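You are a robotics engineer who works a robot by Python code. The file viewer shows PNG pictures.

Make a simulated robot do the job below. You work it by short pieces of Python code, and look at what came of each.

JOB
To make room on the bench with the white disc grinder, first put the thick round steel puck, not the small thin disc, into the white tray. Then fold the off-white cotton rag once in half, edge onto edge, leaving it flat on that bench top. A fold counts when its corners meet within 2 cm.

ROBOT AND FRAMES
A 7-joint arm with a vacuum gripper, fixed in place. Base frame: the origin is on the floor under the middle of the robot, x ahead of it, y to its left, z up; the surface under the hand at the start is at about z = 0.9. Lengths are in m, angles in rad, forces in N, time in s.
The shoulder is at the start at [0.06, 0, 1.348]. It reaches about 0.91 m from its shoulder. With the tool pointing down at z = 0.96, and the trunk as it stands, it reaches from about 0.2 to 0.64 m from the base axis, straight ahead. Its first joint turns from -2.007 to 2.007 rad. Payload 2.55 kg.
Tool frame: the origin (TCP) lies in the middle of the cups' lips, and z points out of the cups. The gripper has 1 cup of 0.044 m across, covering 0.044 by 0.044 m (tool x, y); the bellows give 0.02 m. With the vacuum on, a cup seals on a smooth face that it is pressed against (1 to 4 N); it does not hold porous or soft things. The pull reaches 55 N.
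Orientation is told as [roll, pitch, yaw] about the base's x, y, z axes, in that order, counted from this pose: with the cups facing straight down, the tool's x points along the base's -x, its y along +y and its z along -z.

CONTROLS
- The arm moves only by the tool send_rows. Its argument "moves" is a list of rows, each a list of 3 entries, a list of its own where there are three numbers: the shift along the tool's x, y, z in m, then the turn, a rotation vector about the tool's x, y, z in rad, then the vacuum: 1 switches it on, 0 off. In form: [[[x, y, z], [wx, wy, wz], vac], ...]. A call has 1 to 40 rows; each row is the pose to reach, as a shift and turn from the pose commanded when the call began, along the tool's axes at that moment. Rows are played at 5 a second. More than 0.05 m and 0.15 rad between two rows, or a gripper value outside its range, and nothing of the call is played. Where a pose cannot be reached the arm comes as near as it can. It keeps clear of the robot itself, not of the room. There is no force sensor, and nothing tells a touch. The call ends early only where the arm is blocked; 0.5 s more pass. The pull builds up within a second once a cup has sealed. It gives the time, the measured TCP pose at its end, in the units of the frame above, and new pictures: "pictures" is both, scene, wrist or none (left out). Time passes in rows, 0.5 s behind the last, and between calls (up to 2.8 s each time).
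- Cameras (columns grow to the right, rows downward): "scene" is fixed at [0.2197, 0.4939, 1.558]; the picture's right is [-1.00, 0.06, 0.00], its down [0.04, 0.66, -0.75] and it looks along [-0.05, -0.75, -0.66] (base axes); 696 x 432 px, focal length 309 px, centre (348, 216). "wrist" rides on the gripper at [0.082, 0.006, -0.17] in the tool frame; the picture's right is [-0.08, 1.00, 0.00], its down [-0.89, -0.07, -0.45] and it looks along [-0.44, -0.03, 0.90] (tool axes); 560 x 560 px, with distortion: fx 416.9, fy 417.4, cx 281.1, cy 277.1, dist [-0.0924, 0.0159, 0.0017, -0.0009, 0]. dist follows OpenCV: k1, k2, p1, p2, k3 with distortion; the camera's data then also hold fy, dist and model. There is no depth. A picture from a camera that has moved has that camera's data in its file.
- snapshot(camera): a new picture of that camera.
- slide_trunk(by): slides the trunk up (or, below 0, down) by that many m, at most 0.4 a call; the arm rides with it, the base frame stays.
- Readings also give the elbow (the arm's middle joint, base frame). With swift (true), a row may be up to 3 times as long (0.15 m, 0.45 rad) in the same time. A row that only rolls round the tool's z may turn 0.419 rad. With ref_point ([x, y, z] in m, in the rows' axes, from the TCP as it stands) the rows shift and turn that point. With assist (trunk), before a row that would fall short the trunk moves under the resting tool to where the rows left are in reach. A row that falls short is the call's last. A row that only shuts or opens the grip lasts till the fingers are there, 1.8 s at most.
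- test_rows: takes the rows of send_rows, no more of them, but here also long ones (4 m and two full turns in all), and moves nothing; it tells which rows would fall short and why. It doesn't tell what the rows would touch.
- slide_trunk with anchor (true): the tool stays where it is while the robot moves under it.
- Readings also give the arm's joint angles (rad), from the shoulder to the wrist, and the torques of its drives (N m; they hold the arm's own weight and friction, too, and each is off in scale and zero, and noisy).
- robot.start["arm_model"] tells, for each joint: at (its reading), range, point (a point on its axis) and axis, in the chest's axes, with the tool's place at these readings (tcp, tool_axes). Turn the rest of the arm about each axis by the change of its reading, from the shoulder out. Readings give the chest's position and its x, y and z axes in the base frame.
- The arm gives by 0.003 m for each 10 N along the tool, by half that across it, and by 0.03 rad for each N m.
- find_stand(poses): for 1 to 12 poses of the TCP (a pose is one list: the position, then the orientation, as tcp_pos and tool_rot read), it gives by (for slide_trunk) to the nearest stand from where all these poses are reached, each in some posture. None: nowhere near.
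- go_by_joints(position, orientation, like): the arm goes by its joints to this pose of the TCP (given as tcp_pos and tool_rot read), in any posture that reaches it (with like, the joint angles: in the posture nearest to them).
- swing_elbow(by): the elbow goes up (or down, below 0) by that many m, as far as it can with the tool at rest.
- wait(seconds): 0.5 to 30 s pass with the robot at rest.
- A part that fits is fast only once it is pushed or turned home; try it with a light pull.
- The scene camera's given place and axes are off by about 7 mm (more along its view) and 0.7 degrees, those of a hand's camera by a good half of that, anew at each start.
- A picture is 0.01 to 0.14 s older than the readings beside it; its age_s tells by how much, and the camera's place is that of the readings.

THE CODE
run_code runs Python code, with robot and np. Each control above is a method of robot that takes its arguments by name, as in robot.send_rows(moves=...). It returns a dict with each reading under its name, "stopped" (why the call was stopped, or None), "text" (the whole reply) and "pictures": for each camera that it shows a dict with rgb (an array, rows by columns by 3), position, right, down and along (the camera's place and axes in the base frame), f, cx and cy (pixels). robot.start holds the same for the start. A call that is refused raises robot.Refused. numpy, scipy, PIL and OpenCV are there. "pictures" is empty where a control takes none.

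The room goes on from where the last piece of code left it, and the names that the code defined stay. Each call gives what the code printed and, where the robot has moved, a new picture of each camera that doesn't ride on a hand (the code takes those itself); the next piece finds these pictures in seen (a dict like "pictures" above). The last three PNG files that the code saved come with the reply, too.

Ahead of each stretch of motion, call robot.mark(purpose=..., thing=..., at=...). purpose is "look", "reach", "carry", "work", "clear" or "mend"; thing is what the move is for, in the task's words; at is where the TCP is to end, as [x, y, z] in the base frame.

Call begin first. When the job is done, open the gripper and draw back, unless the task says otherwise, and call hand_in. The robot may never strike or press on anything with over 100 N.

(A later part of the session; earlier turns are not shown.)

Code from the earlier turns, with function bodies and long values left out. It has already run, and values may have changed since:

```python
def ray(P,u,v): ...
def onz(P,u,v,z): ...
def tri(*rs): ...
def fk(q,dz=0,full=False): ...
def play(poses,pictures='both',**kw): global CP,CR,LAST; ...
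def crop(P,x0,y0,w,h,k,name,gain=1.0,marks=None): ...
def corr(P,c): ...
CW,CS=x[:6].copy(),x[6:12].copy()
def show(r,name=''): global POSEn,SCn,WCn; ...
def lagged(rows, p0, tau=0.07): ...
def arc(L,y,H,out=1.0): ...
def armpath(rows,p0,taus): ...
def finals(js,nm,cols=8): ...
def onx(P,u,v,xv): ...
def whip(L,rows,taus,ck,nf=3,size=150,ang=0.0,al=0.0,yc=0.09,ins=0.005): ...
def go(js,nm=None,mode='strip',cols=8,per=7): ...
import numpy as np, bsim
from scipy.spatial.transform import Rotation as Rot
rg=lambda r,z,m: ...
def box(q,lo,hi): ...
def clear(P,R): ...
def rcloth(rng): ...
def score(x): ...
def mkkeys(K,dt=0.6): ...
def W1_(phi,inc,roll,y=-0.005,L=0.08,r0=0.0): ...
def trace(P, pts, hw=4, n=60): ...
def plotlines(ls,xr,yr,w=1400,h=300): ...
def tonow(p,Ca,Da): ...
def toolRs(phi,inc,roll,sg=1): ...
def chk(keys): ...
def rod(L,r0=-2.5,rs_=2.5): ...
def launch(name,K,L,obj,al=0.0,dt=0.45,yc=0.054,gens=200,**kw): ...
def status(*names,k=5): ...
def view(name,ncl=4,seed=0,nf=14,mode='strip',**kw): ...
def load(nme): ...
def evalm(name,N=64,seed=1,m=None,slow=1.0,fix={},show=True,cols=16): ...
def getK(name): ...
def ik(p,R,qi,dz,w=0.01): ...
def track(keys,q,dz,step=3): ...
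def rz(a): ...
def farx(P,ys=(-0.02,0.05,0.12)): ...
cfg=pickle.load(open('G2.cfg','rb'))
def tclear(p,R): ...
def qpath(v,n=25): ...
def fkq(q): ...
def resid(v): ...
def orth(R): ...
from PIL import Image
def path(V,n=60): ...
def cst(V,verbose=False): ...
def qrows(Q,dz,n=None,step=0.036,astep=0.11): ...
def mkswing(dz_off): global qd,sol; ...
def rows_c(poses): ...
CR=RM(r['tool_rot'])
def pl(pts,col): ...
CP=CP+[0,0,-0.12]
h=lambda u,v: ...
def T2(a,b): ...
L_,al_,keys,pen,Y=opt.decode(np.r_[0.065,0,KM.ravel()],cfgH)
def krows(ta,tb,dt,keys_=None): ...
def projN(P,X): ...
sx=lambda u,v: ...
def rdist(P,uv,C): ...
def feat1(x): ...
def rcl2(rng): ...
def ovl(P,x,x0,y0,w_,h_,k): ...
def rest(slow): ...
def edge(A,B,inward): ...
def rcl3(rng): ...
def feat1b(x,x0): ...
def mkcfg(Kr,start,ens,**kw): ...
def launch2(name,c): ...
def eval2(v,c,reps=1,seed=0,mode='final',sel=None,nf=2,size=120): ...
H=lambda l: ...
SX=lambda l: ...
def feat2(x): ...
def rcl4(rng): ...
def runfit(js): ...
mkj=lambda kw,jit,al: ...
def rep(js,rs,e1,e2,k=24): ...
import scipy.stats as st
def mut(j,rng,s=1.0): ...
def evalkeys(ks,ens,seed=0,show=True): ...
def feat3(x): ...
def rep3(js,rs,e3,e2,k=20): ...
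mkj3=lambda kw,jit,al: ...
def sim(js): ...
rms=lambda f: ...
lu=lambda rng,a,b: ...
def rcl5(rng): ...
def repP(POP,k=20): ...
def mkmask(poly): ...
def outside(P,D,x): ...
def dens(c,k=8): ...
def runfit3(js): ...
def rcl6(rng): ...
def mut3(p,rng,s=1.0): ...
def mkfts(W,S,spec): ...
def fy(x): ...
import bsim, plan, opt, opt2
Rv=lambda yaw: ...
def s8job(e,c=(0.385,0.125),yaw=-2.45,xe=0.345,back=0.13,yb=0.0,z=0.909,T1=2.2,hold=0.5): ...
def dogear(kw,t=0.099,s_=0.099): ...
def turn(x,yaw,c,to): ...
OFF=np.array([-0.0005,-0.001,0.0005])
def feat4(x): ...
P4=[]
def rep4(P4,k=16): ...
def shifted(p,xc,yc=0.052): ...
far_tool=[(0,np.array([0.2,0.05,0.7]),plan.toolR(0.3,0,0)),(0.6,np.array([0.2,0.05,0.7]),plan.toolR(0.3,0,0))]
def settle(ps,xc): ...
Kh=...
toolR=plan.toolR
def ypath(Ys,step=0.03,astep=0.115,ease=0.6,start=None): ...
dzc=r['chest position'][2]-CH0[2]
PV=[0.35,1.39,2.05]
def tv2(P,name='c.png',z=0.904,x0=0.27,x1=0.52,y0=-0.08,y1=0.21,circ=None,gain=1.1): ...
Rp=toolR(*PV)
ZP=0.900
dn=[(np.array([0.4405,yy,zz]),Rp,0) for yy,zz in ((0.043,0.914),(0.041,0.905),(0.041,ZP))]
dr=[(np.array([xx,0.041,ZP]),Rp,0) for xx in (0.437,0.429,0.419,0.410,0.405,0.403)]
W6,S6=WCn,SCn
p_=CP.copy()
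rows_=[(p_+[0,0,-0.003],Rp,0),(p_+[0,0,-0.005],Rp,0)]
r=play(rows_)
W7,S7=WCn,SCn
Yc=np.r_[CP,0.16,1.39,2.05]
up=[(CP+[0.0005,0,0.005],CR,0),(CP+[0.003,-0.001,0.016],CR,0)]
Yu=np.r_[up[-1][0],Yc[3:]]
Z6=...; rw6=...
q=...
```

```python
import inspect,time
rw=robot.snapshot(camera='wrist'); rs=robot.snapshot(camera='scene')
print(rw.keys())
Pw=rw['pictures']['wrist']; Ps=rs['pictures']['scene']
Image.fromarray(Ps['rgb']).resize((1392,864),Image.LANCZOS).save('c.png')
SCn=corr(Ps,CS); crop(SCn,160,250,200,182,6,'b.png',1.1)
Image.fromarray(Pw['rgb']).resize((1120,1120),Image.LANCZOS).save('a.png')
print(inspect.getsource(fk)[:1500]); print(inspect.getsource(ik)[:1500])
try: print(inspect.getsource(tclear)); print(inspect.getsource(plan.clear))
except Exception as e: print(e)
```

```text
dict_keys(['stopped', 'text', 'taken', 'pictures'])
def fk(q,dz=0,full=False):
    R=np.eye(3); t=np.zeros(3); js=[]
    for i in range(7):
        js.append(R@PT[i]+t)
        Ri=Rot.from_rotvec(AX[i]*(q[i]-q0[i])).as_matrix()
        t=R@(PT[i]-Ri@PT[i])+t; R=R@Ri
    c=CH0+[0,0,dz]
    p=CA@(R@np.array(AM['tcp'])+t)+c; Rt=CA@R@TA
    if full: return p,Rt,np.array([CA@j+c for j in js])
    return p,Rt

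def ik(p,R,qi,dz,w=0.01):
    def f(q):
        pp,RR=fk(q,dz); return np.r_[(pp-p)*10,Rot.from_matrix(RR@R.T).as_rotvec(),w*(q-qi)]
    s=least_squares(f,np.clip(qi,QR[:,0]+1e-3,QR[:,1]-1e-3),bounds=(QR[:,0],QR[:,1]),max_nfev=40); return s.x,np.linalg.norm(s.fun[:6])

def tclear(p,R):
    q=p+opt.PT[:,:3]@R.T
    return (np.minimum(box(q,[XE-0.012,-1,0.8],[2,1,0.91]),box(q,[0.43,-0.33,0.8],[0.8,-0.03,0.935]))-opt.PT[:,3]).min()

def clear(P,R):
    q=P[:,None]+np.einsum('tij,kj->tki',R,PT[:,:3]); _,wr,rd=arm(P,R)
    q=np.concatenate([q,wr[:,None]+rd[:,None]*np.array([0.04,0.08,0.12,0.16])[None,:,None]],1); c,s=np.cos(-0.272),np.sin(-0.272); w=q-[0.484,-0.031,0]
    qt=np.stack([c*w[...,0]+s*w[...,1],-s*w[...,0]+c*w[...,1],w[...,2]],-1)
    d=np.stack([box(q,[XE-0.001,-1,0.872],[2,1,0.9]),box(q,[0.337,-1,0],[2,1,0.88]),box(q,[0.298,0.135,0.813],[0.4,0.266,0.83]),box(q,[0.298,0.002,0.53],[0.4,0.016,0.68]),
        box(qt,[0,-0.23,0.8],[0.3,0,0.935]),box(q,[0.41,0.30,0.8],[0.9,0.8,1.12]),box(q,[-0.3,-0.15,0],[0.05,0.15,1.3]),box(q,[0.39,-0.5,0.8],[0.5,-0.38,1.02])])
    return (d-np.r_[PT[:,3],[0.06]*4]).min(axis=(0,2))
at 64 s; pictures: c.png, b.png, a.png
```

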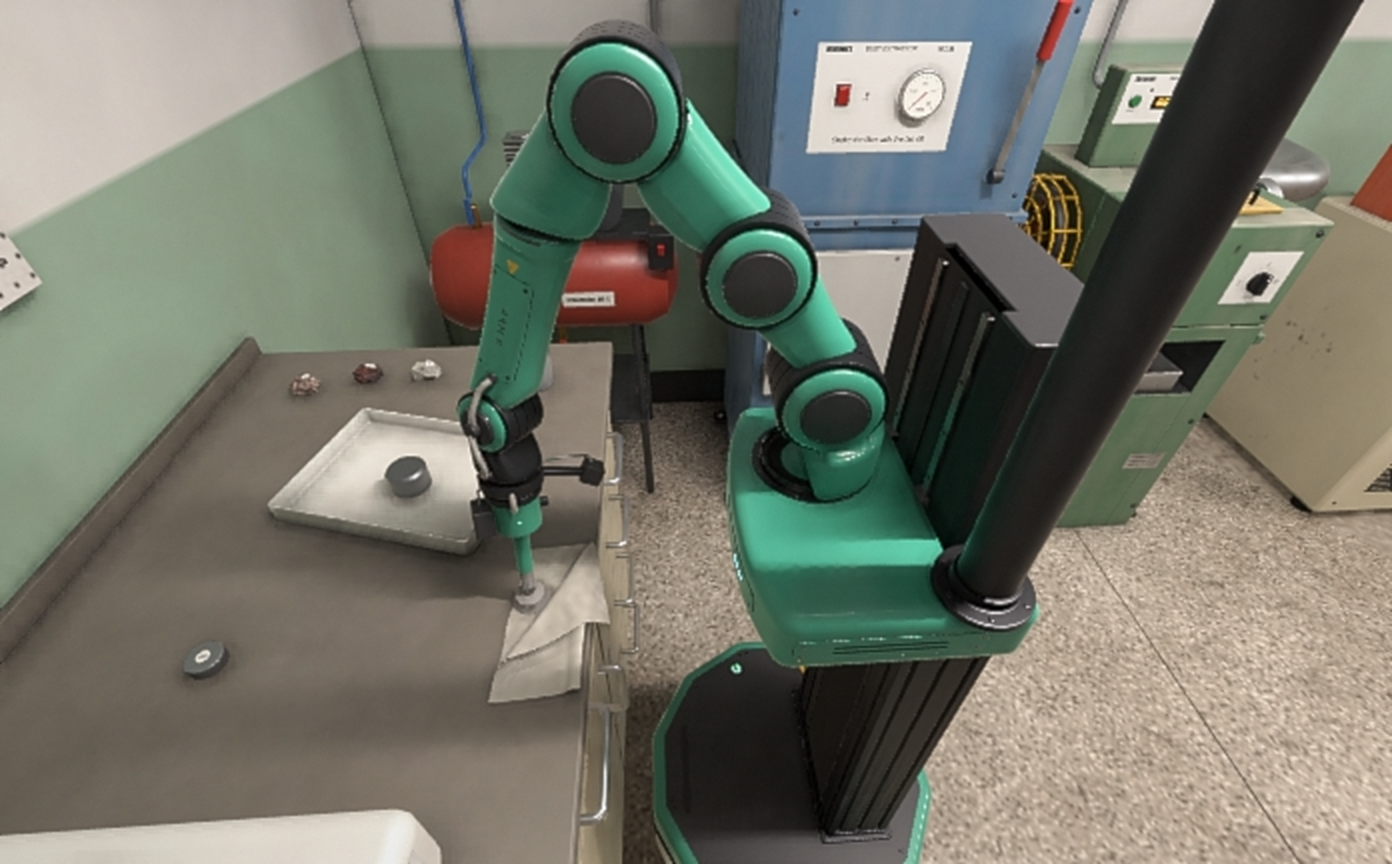

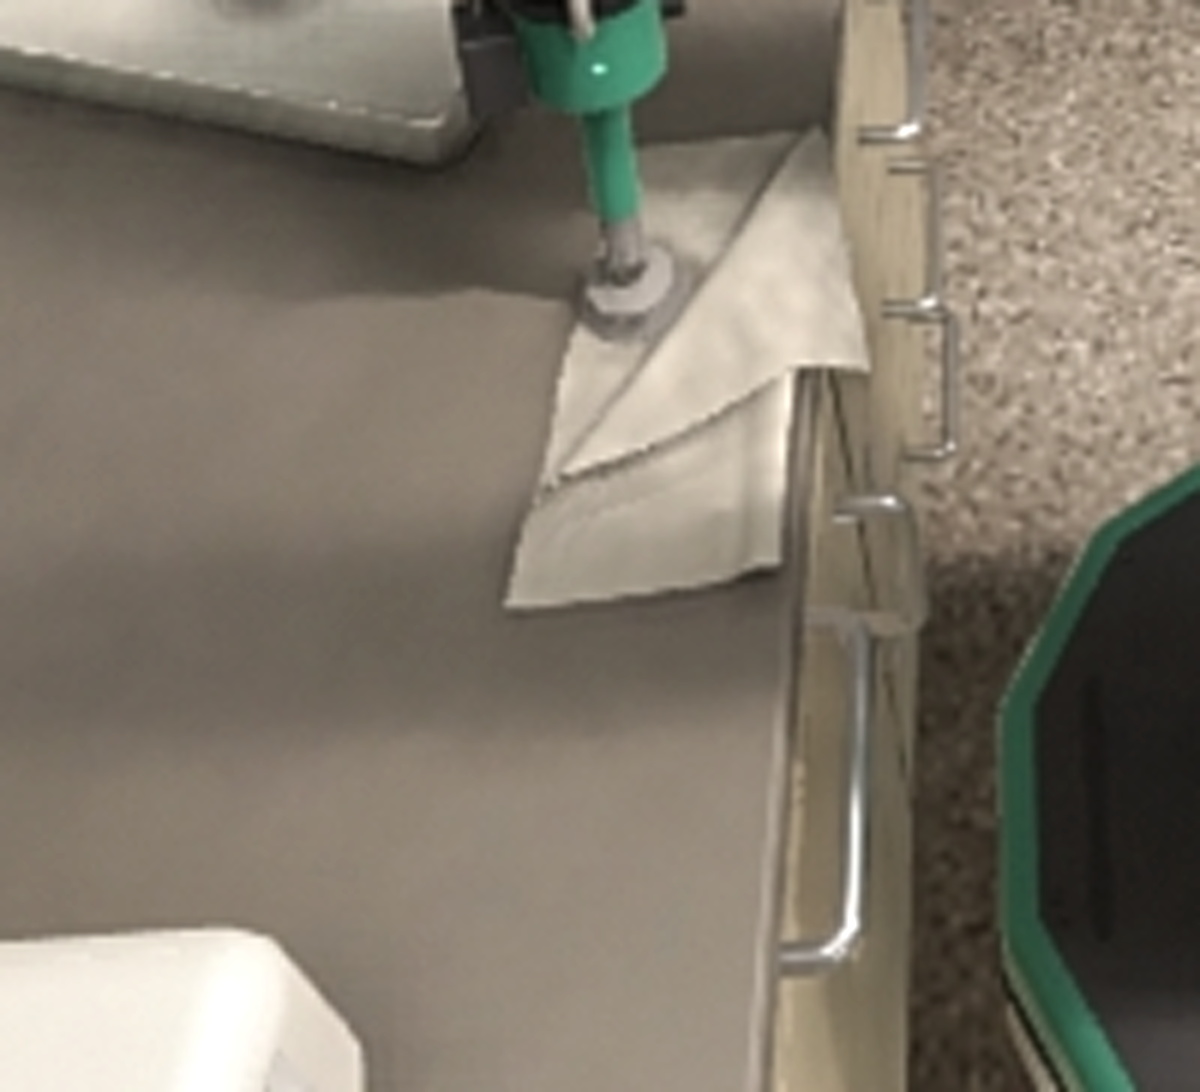

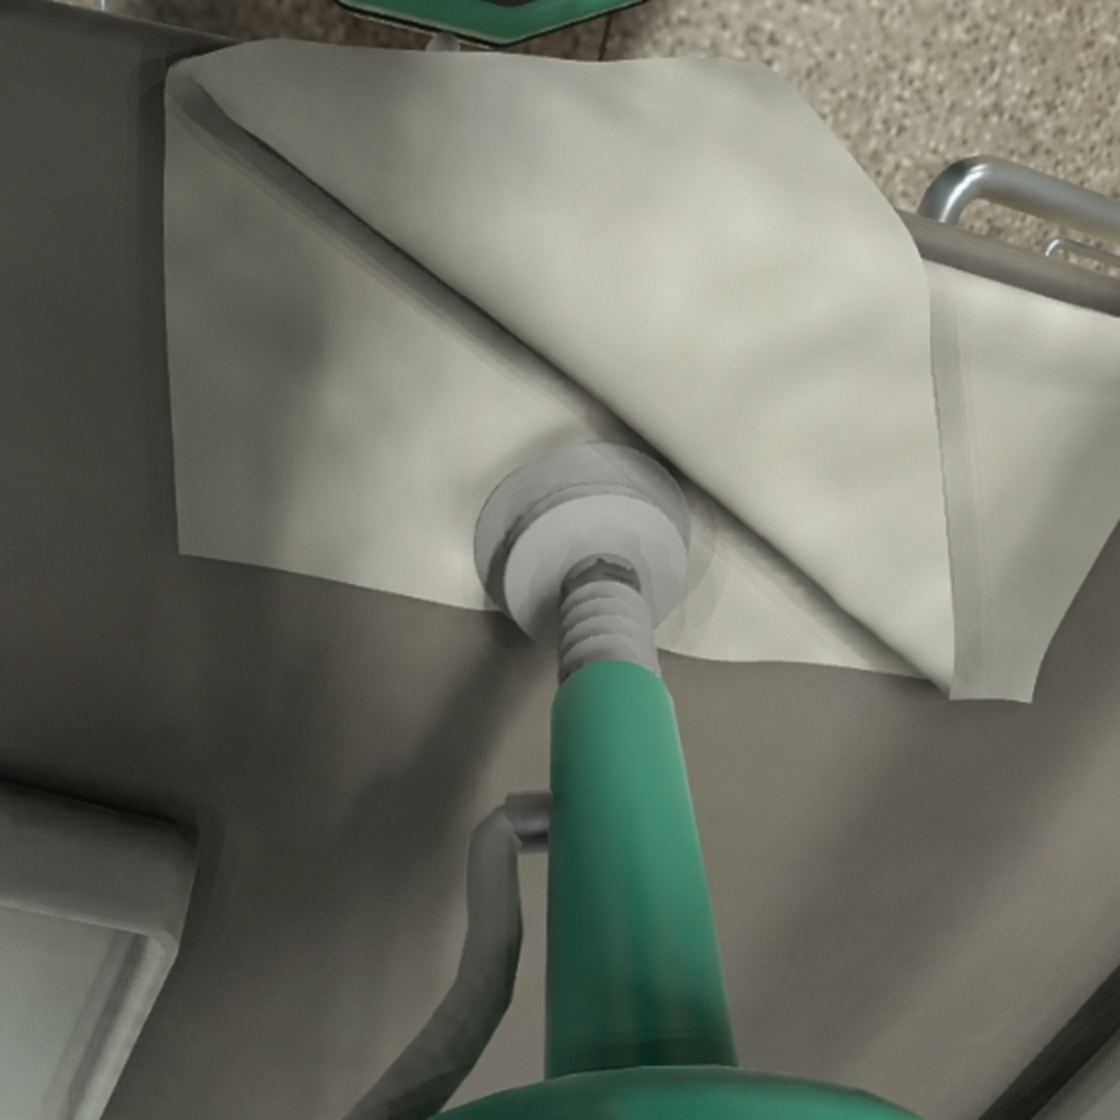

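```python
for p in up: print(p[0])
def tst(poses):
    r=robot.test_rows(moves=rows_c(poses)); return r['text']
def way(phi,xw=0.268,inc=-0.15,y=0.057):
    return [[0.398,0.04,0.945,.18,1.22,1.9],[0.365,0.05,0.962,.2,.62,1.35],[0.305,y,0.955,phi,.15,.9],[xw,y,0.90,phi,inc/2,.6],[xw+.002,y,0.845,phi,inc,.35],[0.288,y,0.828,phi+.05,inc,.25]]
for phi in [0.25,0.2,0.15,0.1]:
    W=way(phi); rw,Z=ypath([list(up[-1][0])+[0.16,1.39,2.05]]+W)
    P=np.array([p[0] for p in rw]); R=np.array([p[1] for p in rw])
    print(phi,len(rw),'clear',plan.clear(P,R).min().round(3), tst(up+rw)[:420])
```

```text
[0.396 0.041 0.9  ]
[0.398 0.04  0.911]
0.25 27 clear 0.012 every row is in reach
0.2 26 clear 0.012 every row is in reach
0.15 26 clear 0.005 every row is in reach
0.1 26 clear -0.002 every row is in reach
at 64 s; pictures: scene
```

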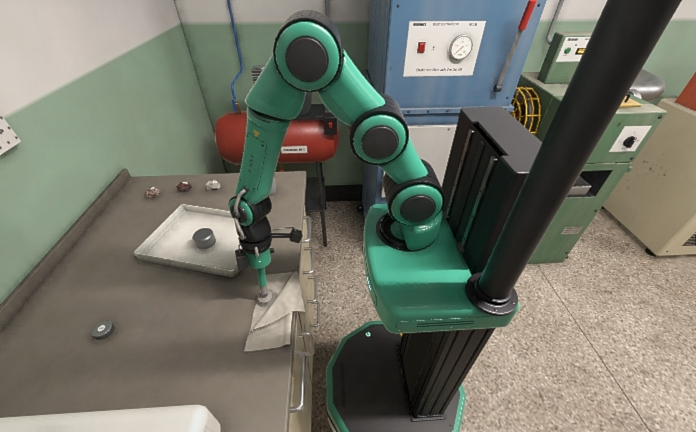

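```python
for phi in [0.27,0.29,0.31,0.33]:
    W=way(phi); rw,Z=ypath([list(up[-1][0])+[0.16,1.39,2.05]]+W)
    print(phi,len(rw), tst(up+rw)[:300])
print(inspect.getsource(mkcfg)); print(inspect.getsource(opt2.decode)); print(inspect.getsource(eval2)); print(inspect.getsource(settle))
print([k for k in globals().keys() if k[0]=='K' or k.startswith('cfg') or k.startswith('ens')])
```

```text
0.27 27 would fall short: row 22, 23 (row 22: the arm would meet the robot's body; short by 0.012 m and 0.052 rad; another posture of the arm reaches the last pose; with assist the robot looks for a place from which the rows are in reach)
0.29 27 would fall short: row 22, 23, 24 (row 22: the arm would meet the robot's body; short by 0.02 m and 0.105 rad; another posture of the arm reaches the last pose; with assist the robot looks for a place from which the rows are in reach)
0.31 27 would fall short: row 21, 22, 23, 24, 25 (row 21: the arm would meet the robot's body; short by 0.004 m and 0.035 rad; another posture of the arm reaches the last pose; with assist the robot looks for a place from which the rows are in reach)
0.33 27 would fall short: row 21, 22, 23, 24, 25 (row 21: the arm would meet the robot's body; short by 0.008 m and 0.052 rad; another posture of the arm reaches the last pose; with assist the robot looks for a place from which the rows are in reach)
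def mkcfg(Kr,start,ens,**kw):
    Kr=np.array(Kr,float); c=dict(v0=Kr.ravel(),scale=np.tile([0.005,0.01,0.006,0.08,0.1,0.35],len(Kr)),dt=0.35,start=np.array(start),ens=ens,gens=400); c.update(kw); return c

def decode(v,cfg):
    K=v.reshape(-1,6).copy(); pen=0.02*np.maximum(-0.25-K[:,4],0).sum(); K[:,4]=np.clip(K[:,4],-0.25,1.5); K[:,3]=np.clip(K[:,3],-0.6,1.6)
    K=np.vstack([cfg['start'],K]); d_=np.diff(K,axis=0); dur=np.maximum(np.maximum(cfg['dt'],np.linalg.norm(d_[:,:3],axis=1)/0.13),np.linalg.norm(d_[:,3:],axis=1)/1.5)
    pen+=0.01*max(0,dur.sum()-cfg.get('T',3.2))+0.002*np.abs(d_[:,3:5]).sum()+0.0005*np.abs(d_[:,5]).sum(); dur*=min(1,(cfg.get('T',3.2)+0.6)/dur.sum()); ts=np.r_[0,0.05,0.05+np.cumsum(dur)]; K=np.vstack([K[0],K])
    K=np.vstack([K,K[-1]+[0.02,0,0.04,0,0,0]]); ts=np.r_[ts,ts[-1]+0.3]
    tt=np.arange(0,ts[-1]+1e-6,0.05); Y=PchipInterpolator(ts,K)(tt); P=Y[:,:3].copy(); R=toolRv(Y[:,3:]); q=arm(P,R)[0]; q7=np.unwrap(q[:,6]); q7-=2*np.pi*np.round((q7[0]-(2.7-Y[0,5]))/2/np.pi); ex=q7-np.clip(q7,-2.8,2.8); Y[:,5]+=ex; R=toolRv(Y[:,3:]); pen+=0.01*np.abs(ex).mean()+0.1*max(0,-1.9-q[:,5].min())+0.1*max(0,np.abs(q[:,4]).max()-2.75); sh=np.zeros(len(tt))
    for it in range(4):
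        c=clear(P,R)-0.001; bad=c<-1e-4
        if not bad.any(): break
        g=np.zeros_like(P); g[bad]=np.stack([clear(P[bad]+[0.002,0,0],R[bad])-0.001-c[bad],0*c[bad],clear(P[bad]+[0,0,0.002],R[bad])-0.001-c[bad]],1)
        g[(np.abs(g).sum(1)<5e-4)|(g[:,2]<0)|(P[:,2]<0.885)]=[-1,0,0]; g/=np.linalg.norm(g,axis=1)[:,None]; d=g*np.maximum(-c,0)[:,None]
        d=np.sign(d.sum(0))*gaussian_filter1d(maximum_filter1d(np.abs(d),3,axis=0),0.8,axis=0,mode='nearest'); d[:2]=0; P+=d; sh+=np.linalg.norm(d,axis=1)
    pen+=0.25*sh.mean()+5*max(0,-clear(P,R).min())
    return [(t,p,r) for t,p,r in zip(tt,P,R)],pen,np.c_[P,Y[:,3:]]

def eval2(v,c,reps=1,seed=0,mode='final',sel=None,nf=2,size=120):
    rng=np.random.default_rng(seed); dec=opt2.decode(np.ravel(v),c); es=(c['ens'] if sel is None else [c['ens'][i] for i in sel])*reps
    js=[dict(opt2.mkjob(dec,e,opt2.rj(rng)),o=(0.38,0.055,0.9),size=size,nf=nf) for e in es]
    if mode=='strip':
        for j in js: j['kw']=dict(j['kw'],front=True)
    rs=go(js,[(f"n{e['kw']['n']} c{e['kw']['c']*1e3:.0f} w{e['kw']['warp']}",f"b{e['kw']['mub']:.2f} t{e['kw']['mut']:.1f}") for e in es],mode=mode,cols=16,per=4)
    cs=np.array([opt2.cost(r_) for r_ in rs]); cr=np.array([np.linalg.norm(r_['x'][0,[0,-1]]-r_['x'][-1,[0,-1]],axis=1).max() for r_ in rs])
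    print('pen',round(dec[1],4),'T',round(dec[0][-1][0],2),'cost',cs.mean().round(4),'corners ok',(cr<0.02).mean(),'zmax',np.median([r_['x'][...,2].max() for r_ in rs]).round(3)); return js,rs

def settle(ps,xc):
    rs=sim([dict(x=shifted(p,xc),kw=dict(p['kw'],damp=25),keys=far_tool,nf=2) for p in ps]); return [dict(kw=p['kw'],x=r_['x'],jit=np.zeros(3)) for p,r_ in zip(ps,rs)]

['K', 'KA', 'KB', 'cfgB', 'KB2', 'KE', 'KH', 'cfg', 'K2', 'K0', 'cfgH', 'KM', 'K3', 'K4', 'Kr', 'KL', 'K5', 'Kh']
at 64 s; pictures: scene
```

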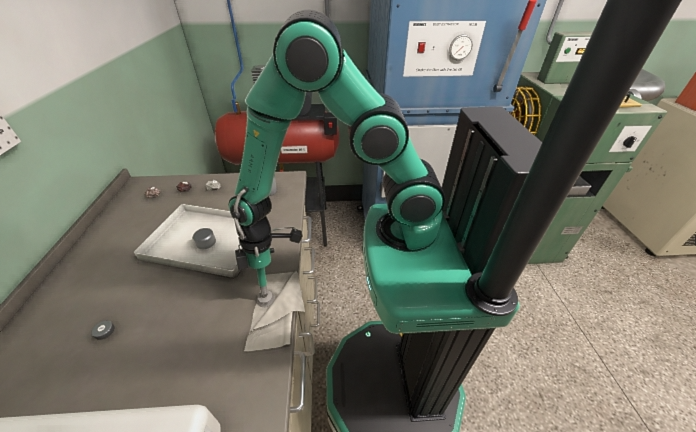

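```python
print(Kh); print({k:(v if k in('start','dt','T') else type(v)) for k,v in cfg.items()}, len(cfg['ens']))
st=[0.308,0.057,0.830,.30,-.15,0.15]
Kc=[[0.308,0.057,0.849,.30,-.15,0.9],[0.294,0.057,0.868,.28,-.15,1.8],[0.292,0.057,0.897,.27,-.1,2.4],[0.306,0.054,0.922,.27,0,3.1],[0.337,0.04,0.94,.28,.15,3.15],[0.368,0.008,0.94,.3,.3,2.8],[0.384,-0.01,0.93,.3,.35,1.7],[0.403,-0.02,0.927,.3,.35,0.8]]
c6=mkcfg(Kc,st,cfg['ens'],T=5); keys6,pen,Y6=opt2.decode(np.ravel(Kc),c6); print(pen,keys6[-1][0]); print(Y6[::3].round(3))
W=way(0.2)[:-1]+[[0.288,0.057,0.830,.25,-.15,.25],st]
rw,Z=ypath([list(up[-1][0])+[0.16,1.39,2.05]]+W); 
P=np.array([p[0] for p in rw]); R=np.array([p[1] for p in rw]); print(len(rw),plan.clear(P,R).round(3))
print(tst(up+rw))
cr=krows(0,keys6[-1][0],0.15,keys6); print(len(cr))
print(tst((up+rw)[1::2]+[rw[-1]]+cr[:22]))
```

```text
[[0.303, 0.057, 0.855, 0.35, -0.15, 0.9], [0.295, 0.057, 0.873, 0.33, -0.15, 1.6], [0.294, 0.057, 0.897, 0.32, -0.1, 2.1], [0.306, 0.054, 0.922, 0.3, 0.0, 2.7]]
Traceback (most recent call last):
  File "code138", line 1, in <module>
    print(Kh); print({k:(v if k in('start','dt','T') else type(v)) for k,v in cfg.items()}, len(cfg['ens']))
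                                                                                                ~~~^^^^^^^
KeyError: 'ens'
at 64 s; pictures: none, as the robot has not moved
```

```python
def placed(p,F=(0.407,-0.041),G=(0.425,0.156)):
    x=p['x'].copy(); f=x[-1,0,:2].copy(); g=x[-1,-1,:2]-f; G=np.array(G)-F
    a=np.arctan2(G[1],G[0])-np.arctan2(g[1],g[0]); Rz=np.array([[np.cos(a),-np.sin(a)],[np.sin(a),np.cos(a)]])
    x[...,:2]=(x[...,:2]-f)@Rz.T+F; return x
t0=time.time()
rs_=sim([dict(x=placed(p),kw=dict(p['kw'],damp=25),keys=far_tool,nf=2) for p in P4[:32]])
E6=[dict(kw=p['kw'],x=r_['x'],jit=np.zeros(3)) for p,r_ in zip(P4[:32],rs_)]
for e in E6: x=e['x']; print(np.round([x[0,0],x[0,-1],x[-1,0],x[-1,-1]],3).tolist(), x[:,0,0].argmin(), x[:,0,1].min().round(3))
print(time.time()-t0)
```

```text
[[0.31, 0.055, 0.865], [0.426, 0.161, 0.903], [0.407, -0.041, 0.901], [0.425, 0.155, 0.901]] 2 -0.041
[[0.308, 0.052, 0.856], [0.427, 0.159, 0.905], [0.407, -0.041, 0.901], [0.425, 0.155, 0.901]] 7 -0.041
[[0.309, 0.066, 0.856], [0.425, 0.166, 0.902], [0.407, -0.041, 0.901], [0.425, 0.156, 0.901]] 0 -0.042
[[0.309, 0.068, 0.851], [0.424, 0.162, 0.903], [0.407, -0.041, 0.901], [0.425, 0.157, 0.901]] 8 -0.041
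[[0.312, 0.063, 0.856], [0.412, 0.168, 0.901], [0.407, -0.041, 0.901], [0.425, 0.156, 0.901]] 8 -0.041
[[0.309, 0.061, 0.856], [0.425, 0.157, 0.901], [0.407, -0.041, 0.901], [0.425, 0.157, 0.904]] 8 -0.041
[[0.309, 0.062, 0.854], [0.425, 0.156, 0.901], [0.407, -0.041, 0.901], [0.425, 0.156, 0.903]] 7 -0.041
[[0.308, 0.069, 0.87], [0.425, 0.16, 0.903], [0.407, -0.041, 0.901], [0.425, 0.157, 0.901]] 7 -0.041
[[0.316, 0.057, 0.892], [0.426, 0.168, 0.901], [0.407, -0.041, 0.901], [0.425, 0.155, 0.901]] 1 -0.041
[[0.312, 0.068, 0.848], [0.425, 0.154, 0.903], [0.407, -0.041, 0.901], [0.425, 0.157, 0.901]] 7 -0.041
[[0.311, 0.061, 0.836], [0.405, 0.164, 0.906], [0.406, -0.041, 0.901], [0.425, 0.155, 0.901]] 2 -0.041
[[0.287, 0.031, 0.82], [0.375, 0.157, 0.904], [0.407, -0.041, 0.901], [0.425, 0.155, 0.901]] 0 -0.041
[[0.316, 0.074, 0.846], [0.425, 0.161, 0.901], [0.407, -0.041, 0.901], [0.425, 0.156, 0.901]] 5 -0.041
[[0.305, 0.053, 0.84], [0.413, 0.146, 0.901], [0.406, -0.041, 0.901], [0.425, 0.157, 0.901]] 5 -0.041
[[0.307, 0.038, 0.862], [0.424, 0.161, 0.908], [0.407, -0.041, 0.901], [0.425, 0.156, 0.901]] 0 -0.041
[[0.298, 0.044, 0.838], [0.389, 0.166, 0.908], [0.407, -0.041, 0.901], [0.425, 0.157, 0.901]] 5 -0.041
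[[0.292, 0.046, 0.877], [0.425, 0.163, 0.908], [0.407, -0.041, 0.901], [0.425, 0.156, 0.901]] 0 -0.041
[[0.31, 0.052, 0.837], [0.41, 0.16, 0.914], [0.407, -0.041, 0.901], [0.425, 0.156, 0.901]] 5 -0.041
[[0.309, 0.023, 0.876], [0.398, 0.165, 0.902], [0.407, -0.041, 0.901], [0.425, 0.156, 0.901]] 2 -0.041
[[0.311, 0.038, 0.81], [0.364, 0.165, 0.901], [0.404, -0.041, 0.901], [0.425, 0.156, 0.901]] 3 -0.041
[[0.309, 0.052, 0.843], [0.389, 0.155, 0.906], [0.407, -0.041, 0.901], [0.425, 0.156, 0.901]] 5 -0.041
[[0.316, 0.029, 0.868], [0.423, 0.16, 0.912], [0.407, -0.041, 0.901], [0.425, 0.156, 0.901]] 2 -0.041
[[0.301, 0.053, 0.826], [0.383, 0.164, 0.903], [0.402, -0.041, 0.901], [0.425, 0.156, 0.901]] 0 -0.041
[[0.304, 0.049, 0.87], [0.426, 0.162, 0.903], [0.407, -0.041, 0.901], [0.425, 0.158, 0.901]] 0 -0.041
[[0.312, 0.035, 0.847], [0.404, 0.144, 0.903], [0.407, -0.041, 0.901], [0.425, 0.157, 0.901]] 2 -0.041
[[0.308, 0.048, 0.827], [0.394, 0.153, 0.902], [0.406, -0.041, 0.901], [0.425, 0.156, 0.901]] 4 -0.041
[[0.303, 0.014, 0.856], [0.371, 0.153, 0.902], [0.404, -0.041, 0.901], [0.425, 0.156, 0.901]] 0 -0.041
[[0.316, 0.039, 0.86], [0.385, 0.168, 0.904], [0.407, -0.041, 0.901], [0.426, 0.159, 0.901]] 1 -0.041
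[[0.307, 0.053, 0.837], [0.399, 0.154, 0.902], [0.406, -0.041, 0.901], [0.425, 0.155, 0.901]] 5 -0.041
[[0.295, 0.035, 0.852], [0.395, 0.146, 0.903], [0.407, -0.041, 0.901], [0.425, 0.157, 0.901]] 0 -0.041
[[0.313, 0.056, 0.837], [0.386, 0.138, 0.903], [0.406, -0.041, 0.901], [0.425, 0.156, 0.901]] 4 -0.041
[[0.31, 0.04, 0.867], [0.446, 0.143, 0.911], [0.407, -0.041, 0.901], [0.425, 0.156, 0.901]] 1 -0.041
22.66609764099121
at 64 s; pictures: none, as the robot has not moved
```

```python
E7=[e for e in E6 if e['x'][0,-1,0]>0.42 and 0.853<e['x'][0,0,2]<0.88 and e['x'][0,0,1]>0.045]; print(len(E7))
st=[0.308,0.057,0.830,.30,-.15,0.15]
Kc=[[0.308,0.057,0.849,.30,-.15,0.9],[0.294,0.057,0.868,.28,-.15,1.8],[0.292,0.057,0.897,.27,-.1,2.4],[0.306,0.054,0.922,.27,0,3.1],[0.337,0.04,0.94,.28,.15,3.15],[0.368,0.008,0.94,.3,.3,2.8],[0.384,-0.01,0.93,.3,.35,1.7],[0.403,-0.02,0.927,.3,.35,0.8]]
c6=mkcfg(Kc,st,E7,T=5); keys6,pen,Y6=opt2.decode(np.ravel(Kc),c6); print(pen,keys6[-1][0]); print(Y6[::4].round(3))
W=way(0.2)[:-1]+[[0.288,0.057,0.830,.25,-.15,.25],st]
rw,Z=ypath([list(up[-1][0])+[0.16,1.39,2.05]]+W); 
P=np.array([p[0] for p in rw]); R=np.array([p[1] for p in rw]); print(len(rw),plan.clear(P,R).round(3))
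print(tst(up+rw))
cr=krows(0,keys6[-1][0],0.15,keys6); print(len(cr))
print(tst((up+rw)[1::2]+[rw[-1]]+cr[:22]))
js,rs_=eval2(Kc,c6,reps=2)
for r_ in rs_: x=r_['x']; print(np.round([x[0,0],x[0,-1],x[-1,0],x[-1,-1]],3).tolist(),x[...,0].min().round(3),x[...,2].max().round(3))
```

```text
8
0.003908921474836862 4.3500000000000005
[[ 0.308  0.057  0.83   0.3   -0.15   0.268]
 [ 0.308  0.057  0.833  0.3   -0.15   0.267]
 [ 0.308  0.057  0.842  0.3   -0.15   0.628]
 [ 0.307  0.057  0.851  0.3   -0.15   0.975]
 [ 0.3    0.057  0.856  0.294 -0.15   1.275]
 [ 0.296  0.057  0.862  0.286 -0.15   1.575]
 [ 0.294  0.057  0.871  0.278 -0.149  1.875]
 [ 0.292  0.057  0.886  0.272 -0.125  2.174]
 [ 0.292  0.057  0.9    0.27  -0.092  2.478]
 [ 0.296  0.056  0.911  0.27  -0.055  2.846]
 [ 0.305  0.054  0.921  0.27  -0.007  3.092]
 [ 0.32   0.049  0.933  0.273  0.07   3.136]
 [ 0.339  0.038  0.94   0.281  0.162  3.146]
 [ 0.36   0.018  0.94   0.295  0.263  2.96 ]
 [ 0.371  0.005  0.94   0.3    0.309  2.705]
 [ 0.375 -0.001  0.937  0.3    0.33   2.42 ]
 [ 0.379 -0.005  0.934  0.3    0.343  2.104]
 [ 0.383 -0.009  0.931  0.3    0.35   1.787]
 [ 0.388 -0.013  0.929  0.3    0.35   1.447]
 [ 0.393 -0.017  0.928  0.3    0.35   1.06 ]
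 [ 0.401 -0.02   0.927  0.3    0.35   0.816]
 [ 0.411 -0.02   0.939  0.3    0.35   0.8  ]]
28 [0.012 0.02  0.029 0.035 0.037 0.039 0.041 0.042 0.043 0.043 0.043 0.043 0.041 0.04  0.038 0.036 0.033 0.02  0.016 0.017 0.026 0.027 0.026 0.03  0.032 0.024
 0.014 0.006]
every row is in reach
29
every row is in reach
s 39
pen 0.0039 T 4.35 cost 0.0246 corners ok 0.625 zmax 0.912
[[0.448, -0.05, 0.905], [0.417, 0.146, 0.904], [0.442, -0.052, 0.901], [0.416, 0.143, 0.901]] 0.318 0.914
[[0.376, -0.053, 0.901], [0.355, 0.143, 0.901], [0.434, -0.051, 0.901], [0.421, 0.146, 0.901]] 0.322 0.913
[[0.459, -0.041, 0.901], [0.417, 0.151, 0.902], [0.439, -0.048, 0.901], [0.417, 0.147, 0.901]] 0.319 0.911
[[0.457, -0.051, 0.904], [0.41, 0.142, 0.901], [0.455, -0.049, 0.901], [0.411, 0.142, 0.904]] 0.316 0.906
[[0.447, -0.034, 0.901], [0.417, 0.16, 0.901], [0.43, -0.043, 0.901], [0.419, 0.155, 0.901]] 0.32 0.912
[[0.442, -0.042, 0.901], [0.415, 0.155, 0.901], [0.431, -0.046, 0.901], [0.416, 0.152, 0.901]] 0.317 0.917
[[0.424, -0.044, 0.901], [0.425, 0.154, 0.903], [0.41, -0.04, 0.901], [0.424, 0.157, 0.901]] 0.322 0.911
[[0.384, -0.052, 0.901], [0.381, 0.145, 0.904], [0.411, -0.042, 0.901], [0.418, 0.157, 0.901]] 0.321 0.913
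[[0.451, -0.05, 0.903], [0.416, 0.146, 0.904], [0.444, -0.051, 0.901], [0.416, 0.144, 0.901]] 0.318 0.914
[[0.372, -0.051, 0.903], [0.368, 0.148, 0.901], [0.432, -0.051, 0.901], [0.421, 0.146, 0.901]] 0.323 0.914
[[0.456, -0.041, 0.901], [0.417, 0.151, 0.903], [0.438, -0.048, 0.901], [0.417, 0.148, 0.901]] 0.319 0.91
[[0.46, -0.052, 0.904], [0.411, 0.141, 0.901], [0.457, -0.051, 0.901], [0.411, 0.141, 0.904]] 0.316 0.909
[[0.448, -0.035, 0.901], [0.418, 0.16, 0.901], [0.43, -0.044, 0.901], [0.419, 0.154, 0.903]] 0.321 0.912
[[0.438, -0.036, 0.901], [0.419, 0.16, 0.901], [0.422, -0.042, 0.901], [0.42, 0.156, 0.901]] 0.321 0.912
[[0.426, -0.046, 0.901], [0.425, 0.152, 0.903], [0.412, -0.04, 0.905], [0.423, 0.156, 0.901]] 0.324 0.911
[[0.382, -0.049, 0.901], [0.361, 0.146, 0.901], [0.421, -0.044, 0.901], [0.42, 0.155, 0.901]] 0.322 0.912
at 64 s; pictures: scene, a.png
```

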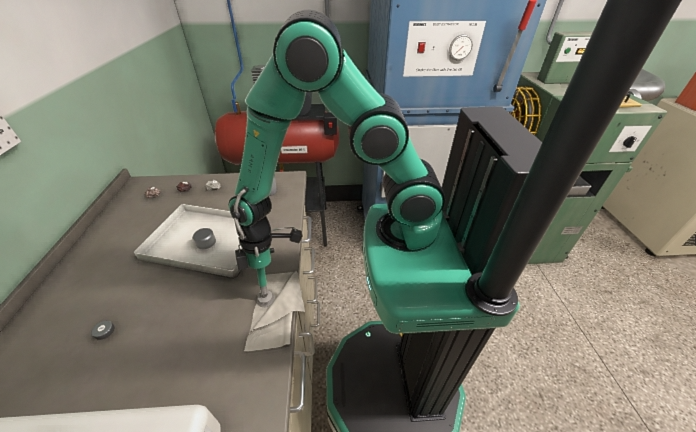

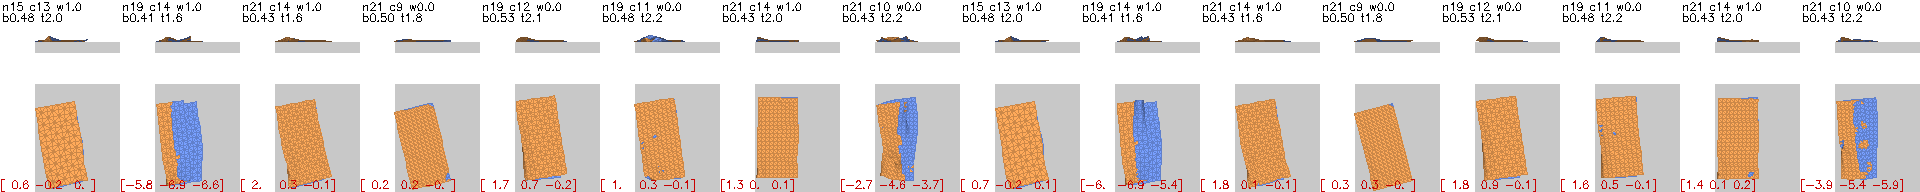

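```python
rows=up+[(p+OFF,R,0) for p,R,_ in rw]
print(tst(rows))
robot.mark(purpose='reach',thing='hanging corner of the cotton rag',at=[0.308,0.057,0.830])
r=play(rows); show(r)
```

```text
every row is in reach
stopped None [] t 70.9 tcp [0.3094, 0.0558, 0.8292] cmd [0.307 0.056 0.83 ] rot [2.339, 1.357, 0.46] cmd [2.362 1.359 0.48 ]
 q [0.869, 1.663, 0.148, 1.557, -2.161, -1.593, 2.798] tau [-0.36, -12.55, -3.84, 0.7, -0.06, -0.94, -0.13] chest [0.0002, 0.0003, 1.1923]
at 71 s; pictures: scene, a.png, b.png
```

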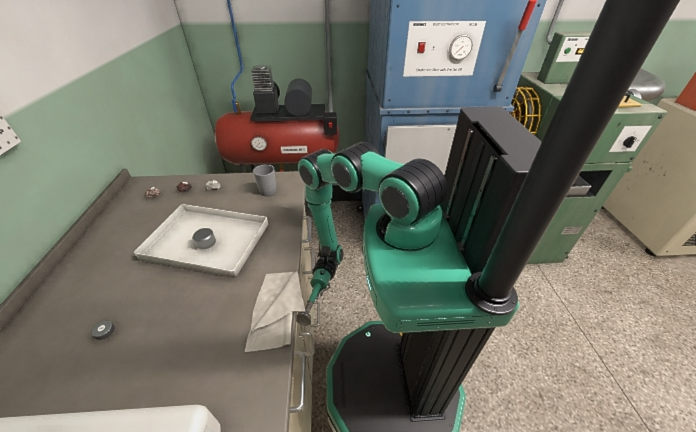

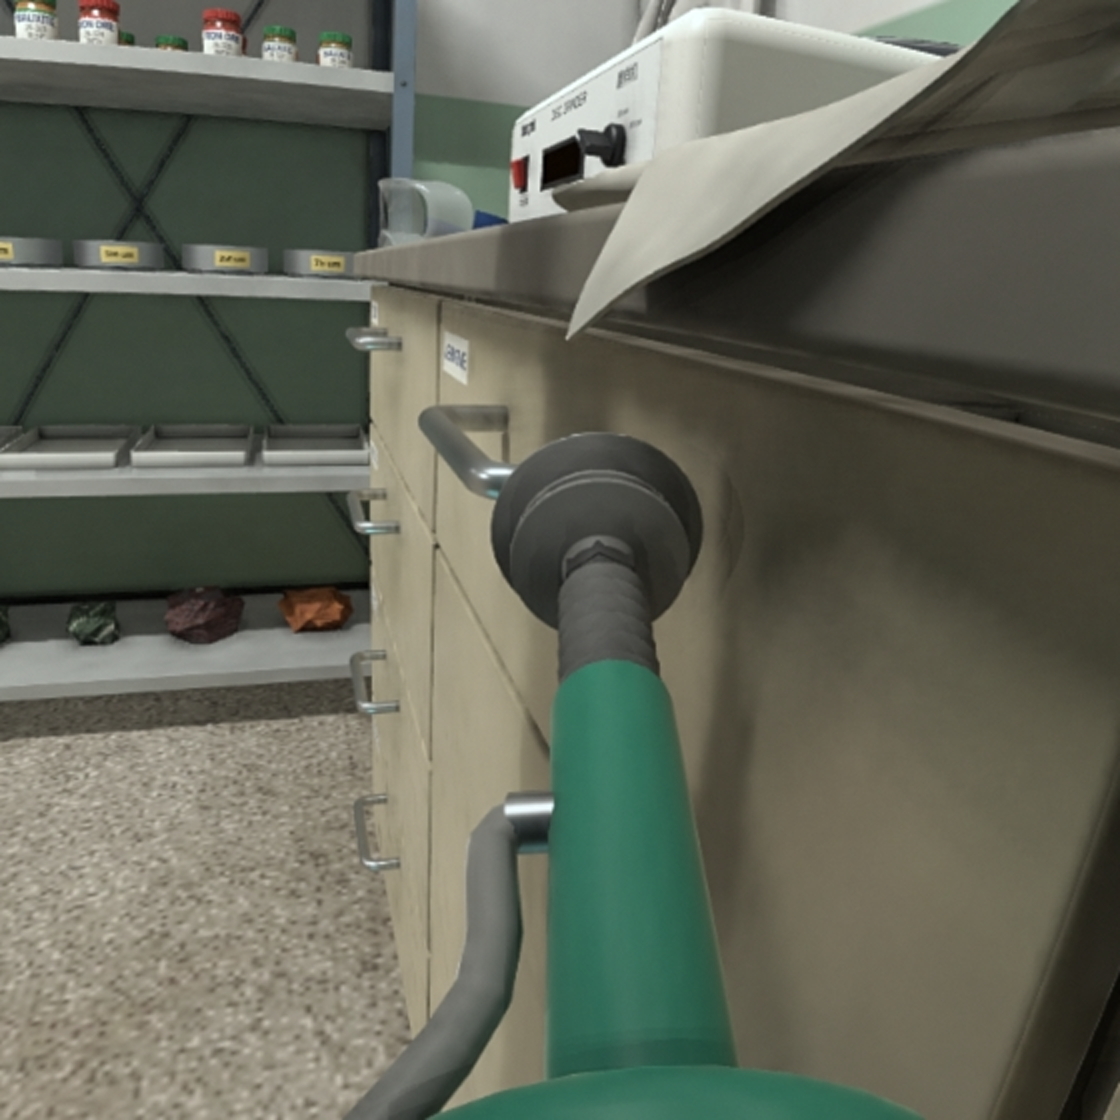

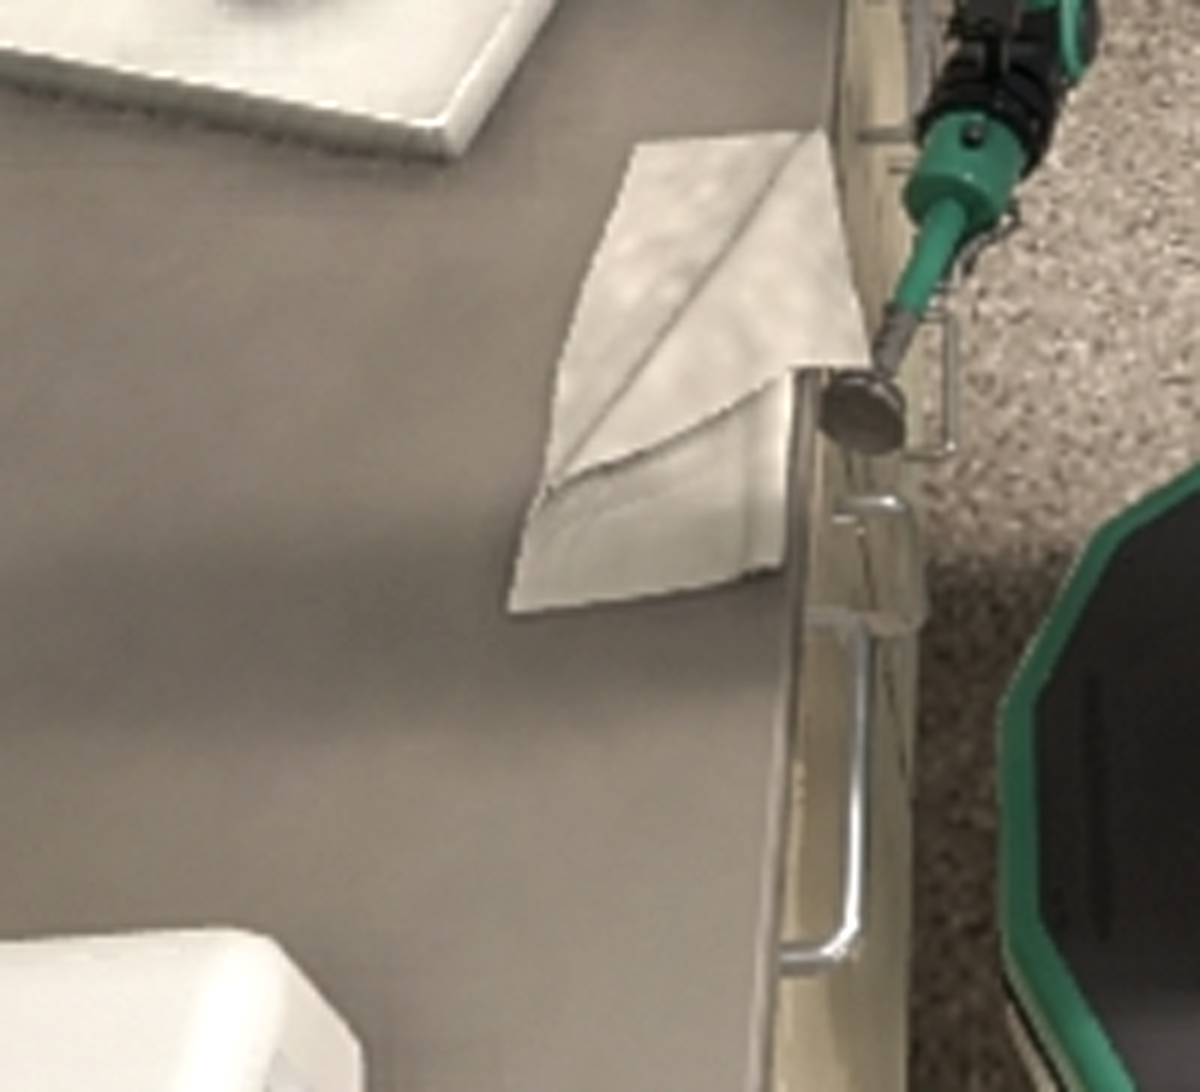

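```python
try:
    print('tip',tri(WCn,h(566,341),SCn,sx(868,370)))
except Exception as e:
    print(e)
for n,uv in [('F',(635,143)),('A',(822,127)),('T',(507,613)),('crease+y',(780,567)),('B',(545,495)),('cross',(790,372))]:
    print(n,onz(SCn,*sx(*uv),0.903).round(4))
tv2(SCn)
```

```text
too many values to unpack (expected 2)
F [ 0.407 -0.043  0.903]
A [ 0.324 -0.048  0.903]
T [0.423 0.169 0.903]
crease+y [0.326 0.157 0.903]
B [0.417 0.124 0.903]
cross [0.329 0.076 0.903]
at 71 s; pictures: c.png
```

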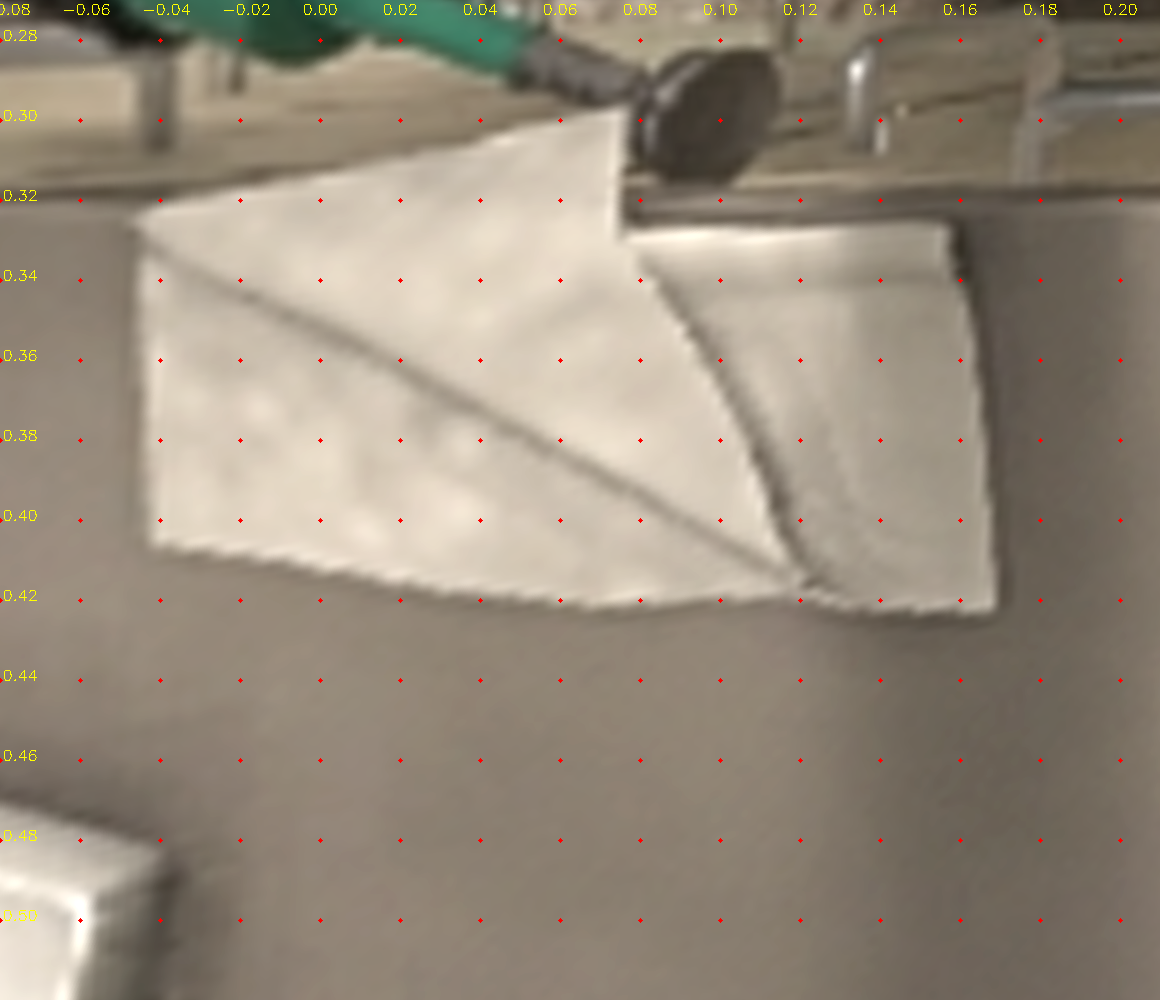

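```python
print('tip',tri(ray(WCn,*h(566,341)),ray(SCn,*sx(868,370))))
print('cross',tri(ray(WCn,*h(650,165)),ray(SCn,*sx(790,372))))
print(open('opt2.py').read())
```

```text
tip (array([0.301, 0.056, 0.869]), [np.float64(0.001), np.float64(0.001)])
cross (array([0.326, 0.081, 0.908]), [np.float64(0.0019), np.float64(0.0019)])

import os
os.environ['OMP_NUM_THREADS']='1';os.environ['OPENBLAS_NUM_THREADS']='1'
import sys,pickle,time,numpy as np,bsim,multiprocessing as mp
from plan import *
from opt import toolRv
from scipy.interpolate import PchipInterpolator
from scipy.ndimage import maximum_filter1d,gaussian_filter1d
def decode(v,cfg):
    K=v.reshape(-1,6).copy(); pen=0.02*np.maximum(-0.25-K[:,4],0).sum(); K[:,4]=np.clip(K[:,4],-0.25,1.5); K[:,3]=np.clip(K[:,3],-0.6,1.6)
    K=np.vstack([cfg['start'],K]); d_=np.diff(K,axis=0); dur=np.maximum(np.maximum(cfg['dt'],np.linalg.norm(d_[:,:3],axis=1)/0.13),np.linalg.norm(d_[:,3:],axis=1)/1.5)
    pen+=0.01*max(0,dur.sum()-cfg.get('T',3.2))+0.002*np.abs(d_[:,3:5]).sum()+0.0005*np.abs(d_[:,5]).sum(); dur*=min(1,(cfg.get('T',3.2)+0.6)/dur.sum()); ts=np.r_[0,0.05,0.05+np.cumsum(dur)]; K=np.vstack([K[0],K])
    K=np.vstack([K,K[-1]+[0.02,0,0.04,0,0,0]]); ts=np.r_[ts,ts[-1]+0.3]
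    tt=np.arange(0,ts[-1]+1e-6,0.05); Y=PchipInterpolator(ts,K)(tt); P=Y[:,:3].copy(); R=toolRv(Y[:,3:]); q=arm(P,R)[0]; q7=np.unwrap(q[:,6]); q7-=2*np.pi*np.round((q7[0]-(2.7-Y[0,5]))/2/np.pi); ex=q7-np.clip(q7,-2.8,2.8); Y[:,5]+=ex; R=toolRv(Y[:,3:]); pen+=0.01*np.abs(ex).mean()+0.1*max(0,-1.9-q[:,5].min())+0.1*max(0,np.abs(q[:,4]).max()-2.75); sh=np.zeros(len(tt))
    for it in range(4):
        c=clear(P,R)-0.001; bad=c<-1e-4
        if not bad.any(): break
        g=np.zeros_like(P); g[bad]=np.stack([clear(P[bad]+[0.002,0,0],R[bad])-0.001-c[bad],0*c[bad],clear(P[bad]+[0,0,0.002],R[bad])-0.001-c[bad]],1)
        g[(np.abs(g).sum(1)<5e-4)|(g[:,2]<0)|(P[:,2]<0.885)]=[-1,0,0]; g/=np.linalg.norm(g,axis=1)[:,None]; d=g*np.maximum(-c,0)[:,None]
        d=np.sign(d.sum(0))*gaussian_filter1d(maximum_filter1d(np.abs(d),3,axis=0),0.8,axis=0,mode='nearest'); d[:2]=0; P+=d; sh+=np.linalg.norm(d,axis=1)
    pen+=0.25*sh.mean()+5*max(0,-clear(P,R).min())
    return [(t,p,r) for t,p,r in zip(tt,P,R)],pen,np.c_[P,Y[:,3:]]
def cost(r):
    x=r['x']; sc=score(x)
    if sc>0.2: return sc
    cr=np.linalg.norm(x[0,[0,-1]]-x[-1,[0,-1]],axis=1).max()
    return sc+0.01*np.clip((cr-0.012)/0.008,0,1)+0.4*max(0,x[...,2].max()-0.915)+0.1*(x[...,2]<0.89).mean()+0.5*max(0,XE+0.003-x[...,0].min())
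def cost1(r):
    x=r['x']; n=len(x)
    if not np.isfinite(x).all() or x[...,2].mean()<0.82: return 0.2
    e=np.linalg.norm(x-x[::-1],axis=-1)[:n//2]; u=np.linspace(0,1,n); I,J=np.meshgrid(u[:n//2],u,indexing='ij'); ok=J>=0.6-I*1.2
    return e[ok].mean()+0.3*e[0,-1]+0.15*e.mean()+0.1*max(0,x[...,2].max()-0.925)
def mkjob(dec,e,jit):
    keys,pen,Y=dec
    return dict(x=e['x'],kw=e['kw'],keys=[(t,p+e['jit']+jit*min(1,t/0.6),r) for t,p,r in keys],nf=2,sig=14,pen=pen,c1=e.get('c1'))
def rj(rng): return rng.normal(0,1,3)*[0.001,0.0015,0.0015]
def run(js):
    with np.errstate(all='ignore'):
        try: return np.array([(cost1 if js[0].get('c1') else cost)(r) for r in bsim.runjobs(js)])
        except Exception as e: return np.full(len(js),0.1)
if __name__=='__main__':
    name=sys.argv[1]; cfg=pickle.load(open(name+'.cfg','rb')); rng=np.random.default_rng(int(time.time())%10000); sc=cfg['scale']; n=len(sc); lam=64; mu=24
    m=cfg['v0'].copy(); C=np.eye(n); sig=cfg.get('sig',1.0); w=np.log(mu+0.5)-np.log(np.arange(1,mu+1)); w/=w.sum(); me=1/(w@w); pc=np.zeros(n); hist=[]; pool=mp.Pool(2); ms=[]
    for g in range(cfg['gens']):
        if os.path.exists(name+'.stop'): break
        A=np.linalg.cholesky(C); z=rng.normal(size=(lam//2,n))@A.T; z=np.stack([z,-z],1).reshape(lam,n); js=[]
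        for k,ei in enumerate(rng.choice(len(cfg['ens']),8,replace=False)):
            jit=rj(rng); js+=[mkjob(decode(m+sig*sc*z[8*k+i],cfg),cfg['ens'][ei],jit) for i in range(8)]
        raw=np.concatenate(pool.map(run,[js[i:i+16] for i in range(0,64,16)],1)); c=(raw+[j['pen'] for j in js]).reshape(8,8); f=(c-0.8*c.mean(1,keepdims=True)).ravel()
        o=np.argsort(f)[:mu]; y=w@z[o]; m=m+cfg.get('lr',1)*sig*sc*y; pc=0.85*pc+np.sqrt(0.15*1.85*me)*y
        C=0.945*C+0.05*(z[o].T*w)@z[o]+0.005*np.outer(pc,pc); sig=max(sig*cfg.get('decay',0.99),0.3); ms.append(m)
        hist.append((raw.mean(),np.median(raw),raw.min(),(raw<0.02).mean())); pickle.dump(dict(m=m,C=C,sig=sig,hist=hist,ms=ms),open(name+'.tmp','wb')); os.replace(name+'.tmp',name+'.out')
at 71 s; pictures: none, as the robot has not moved
```

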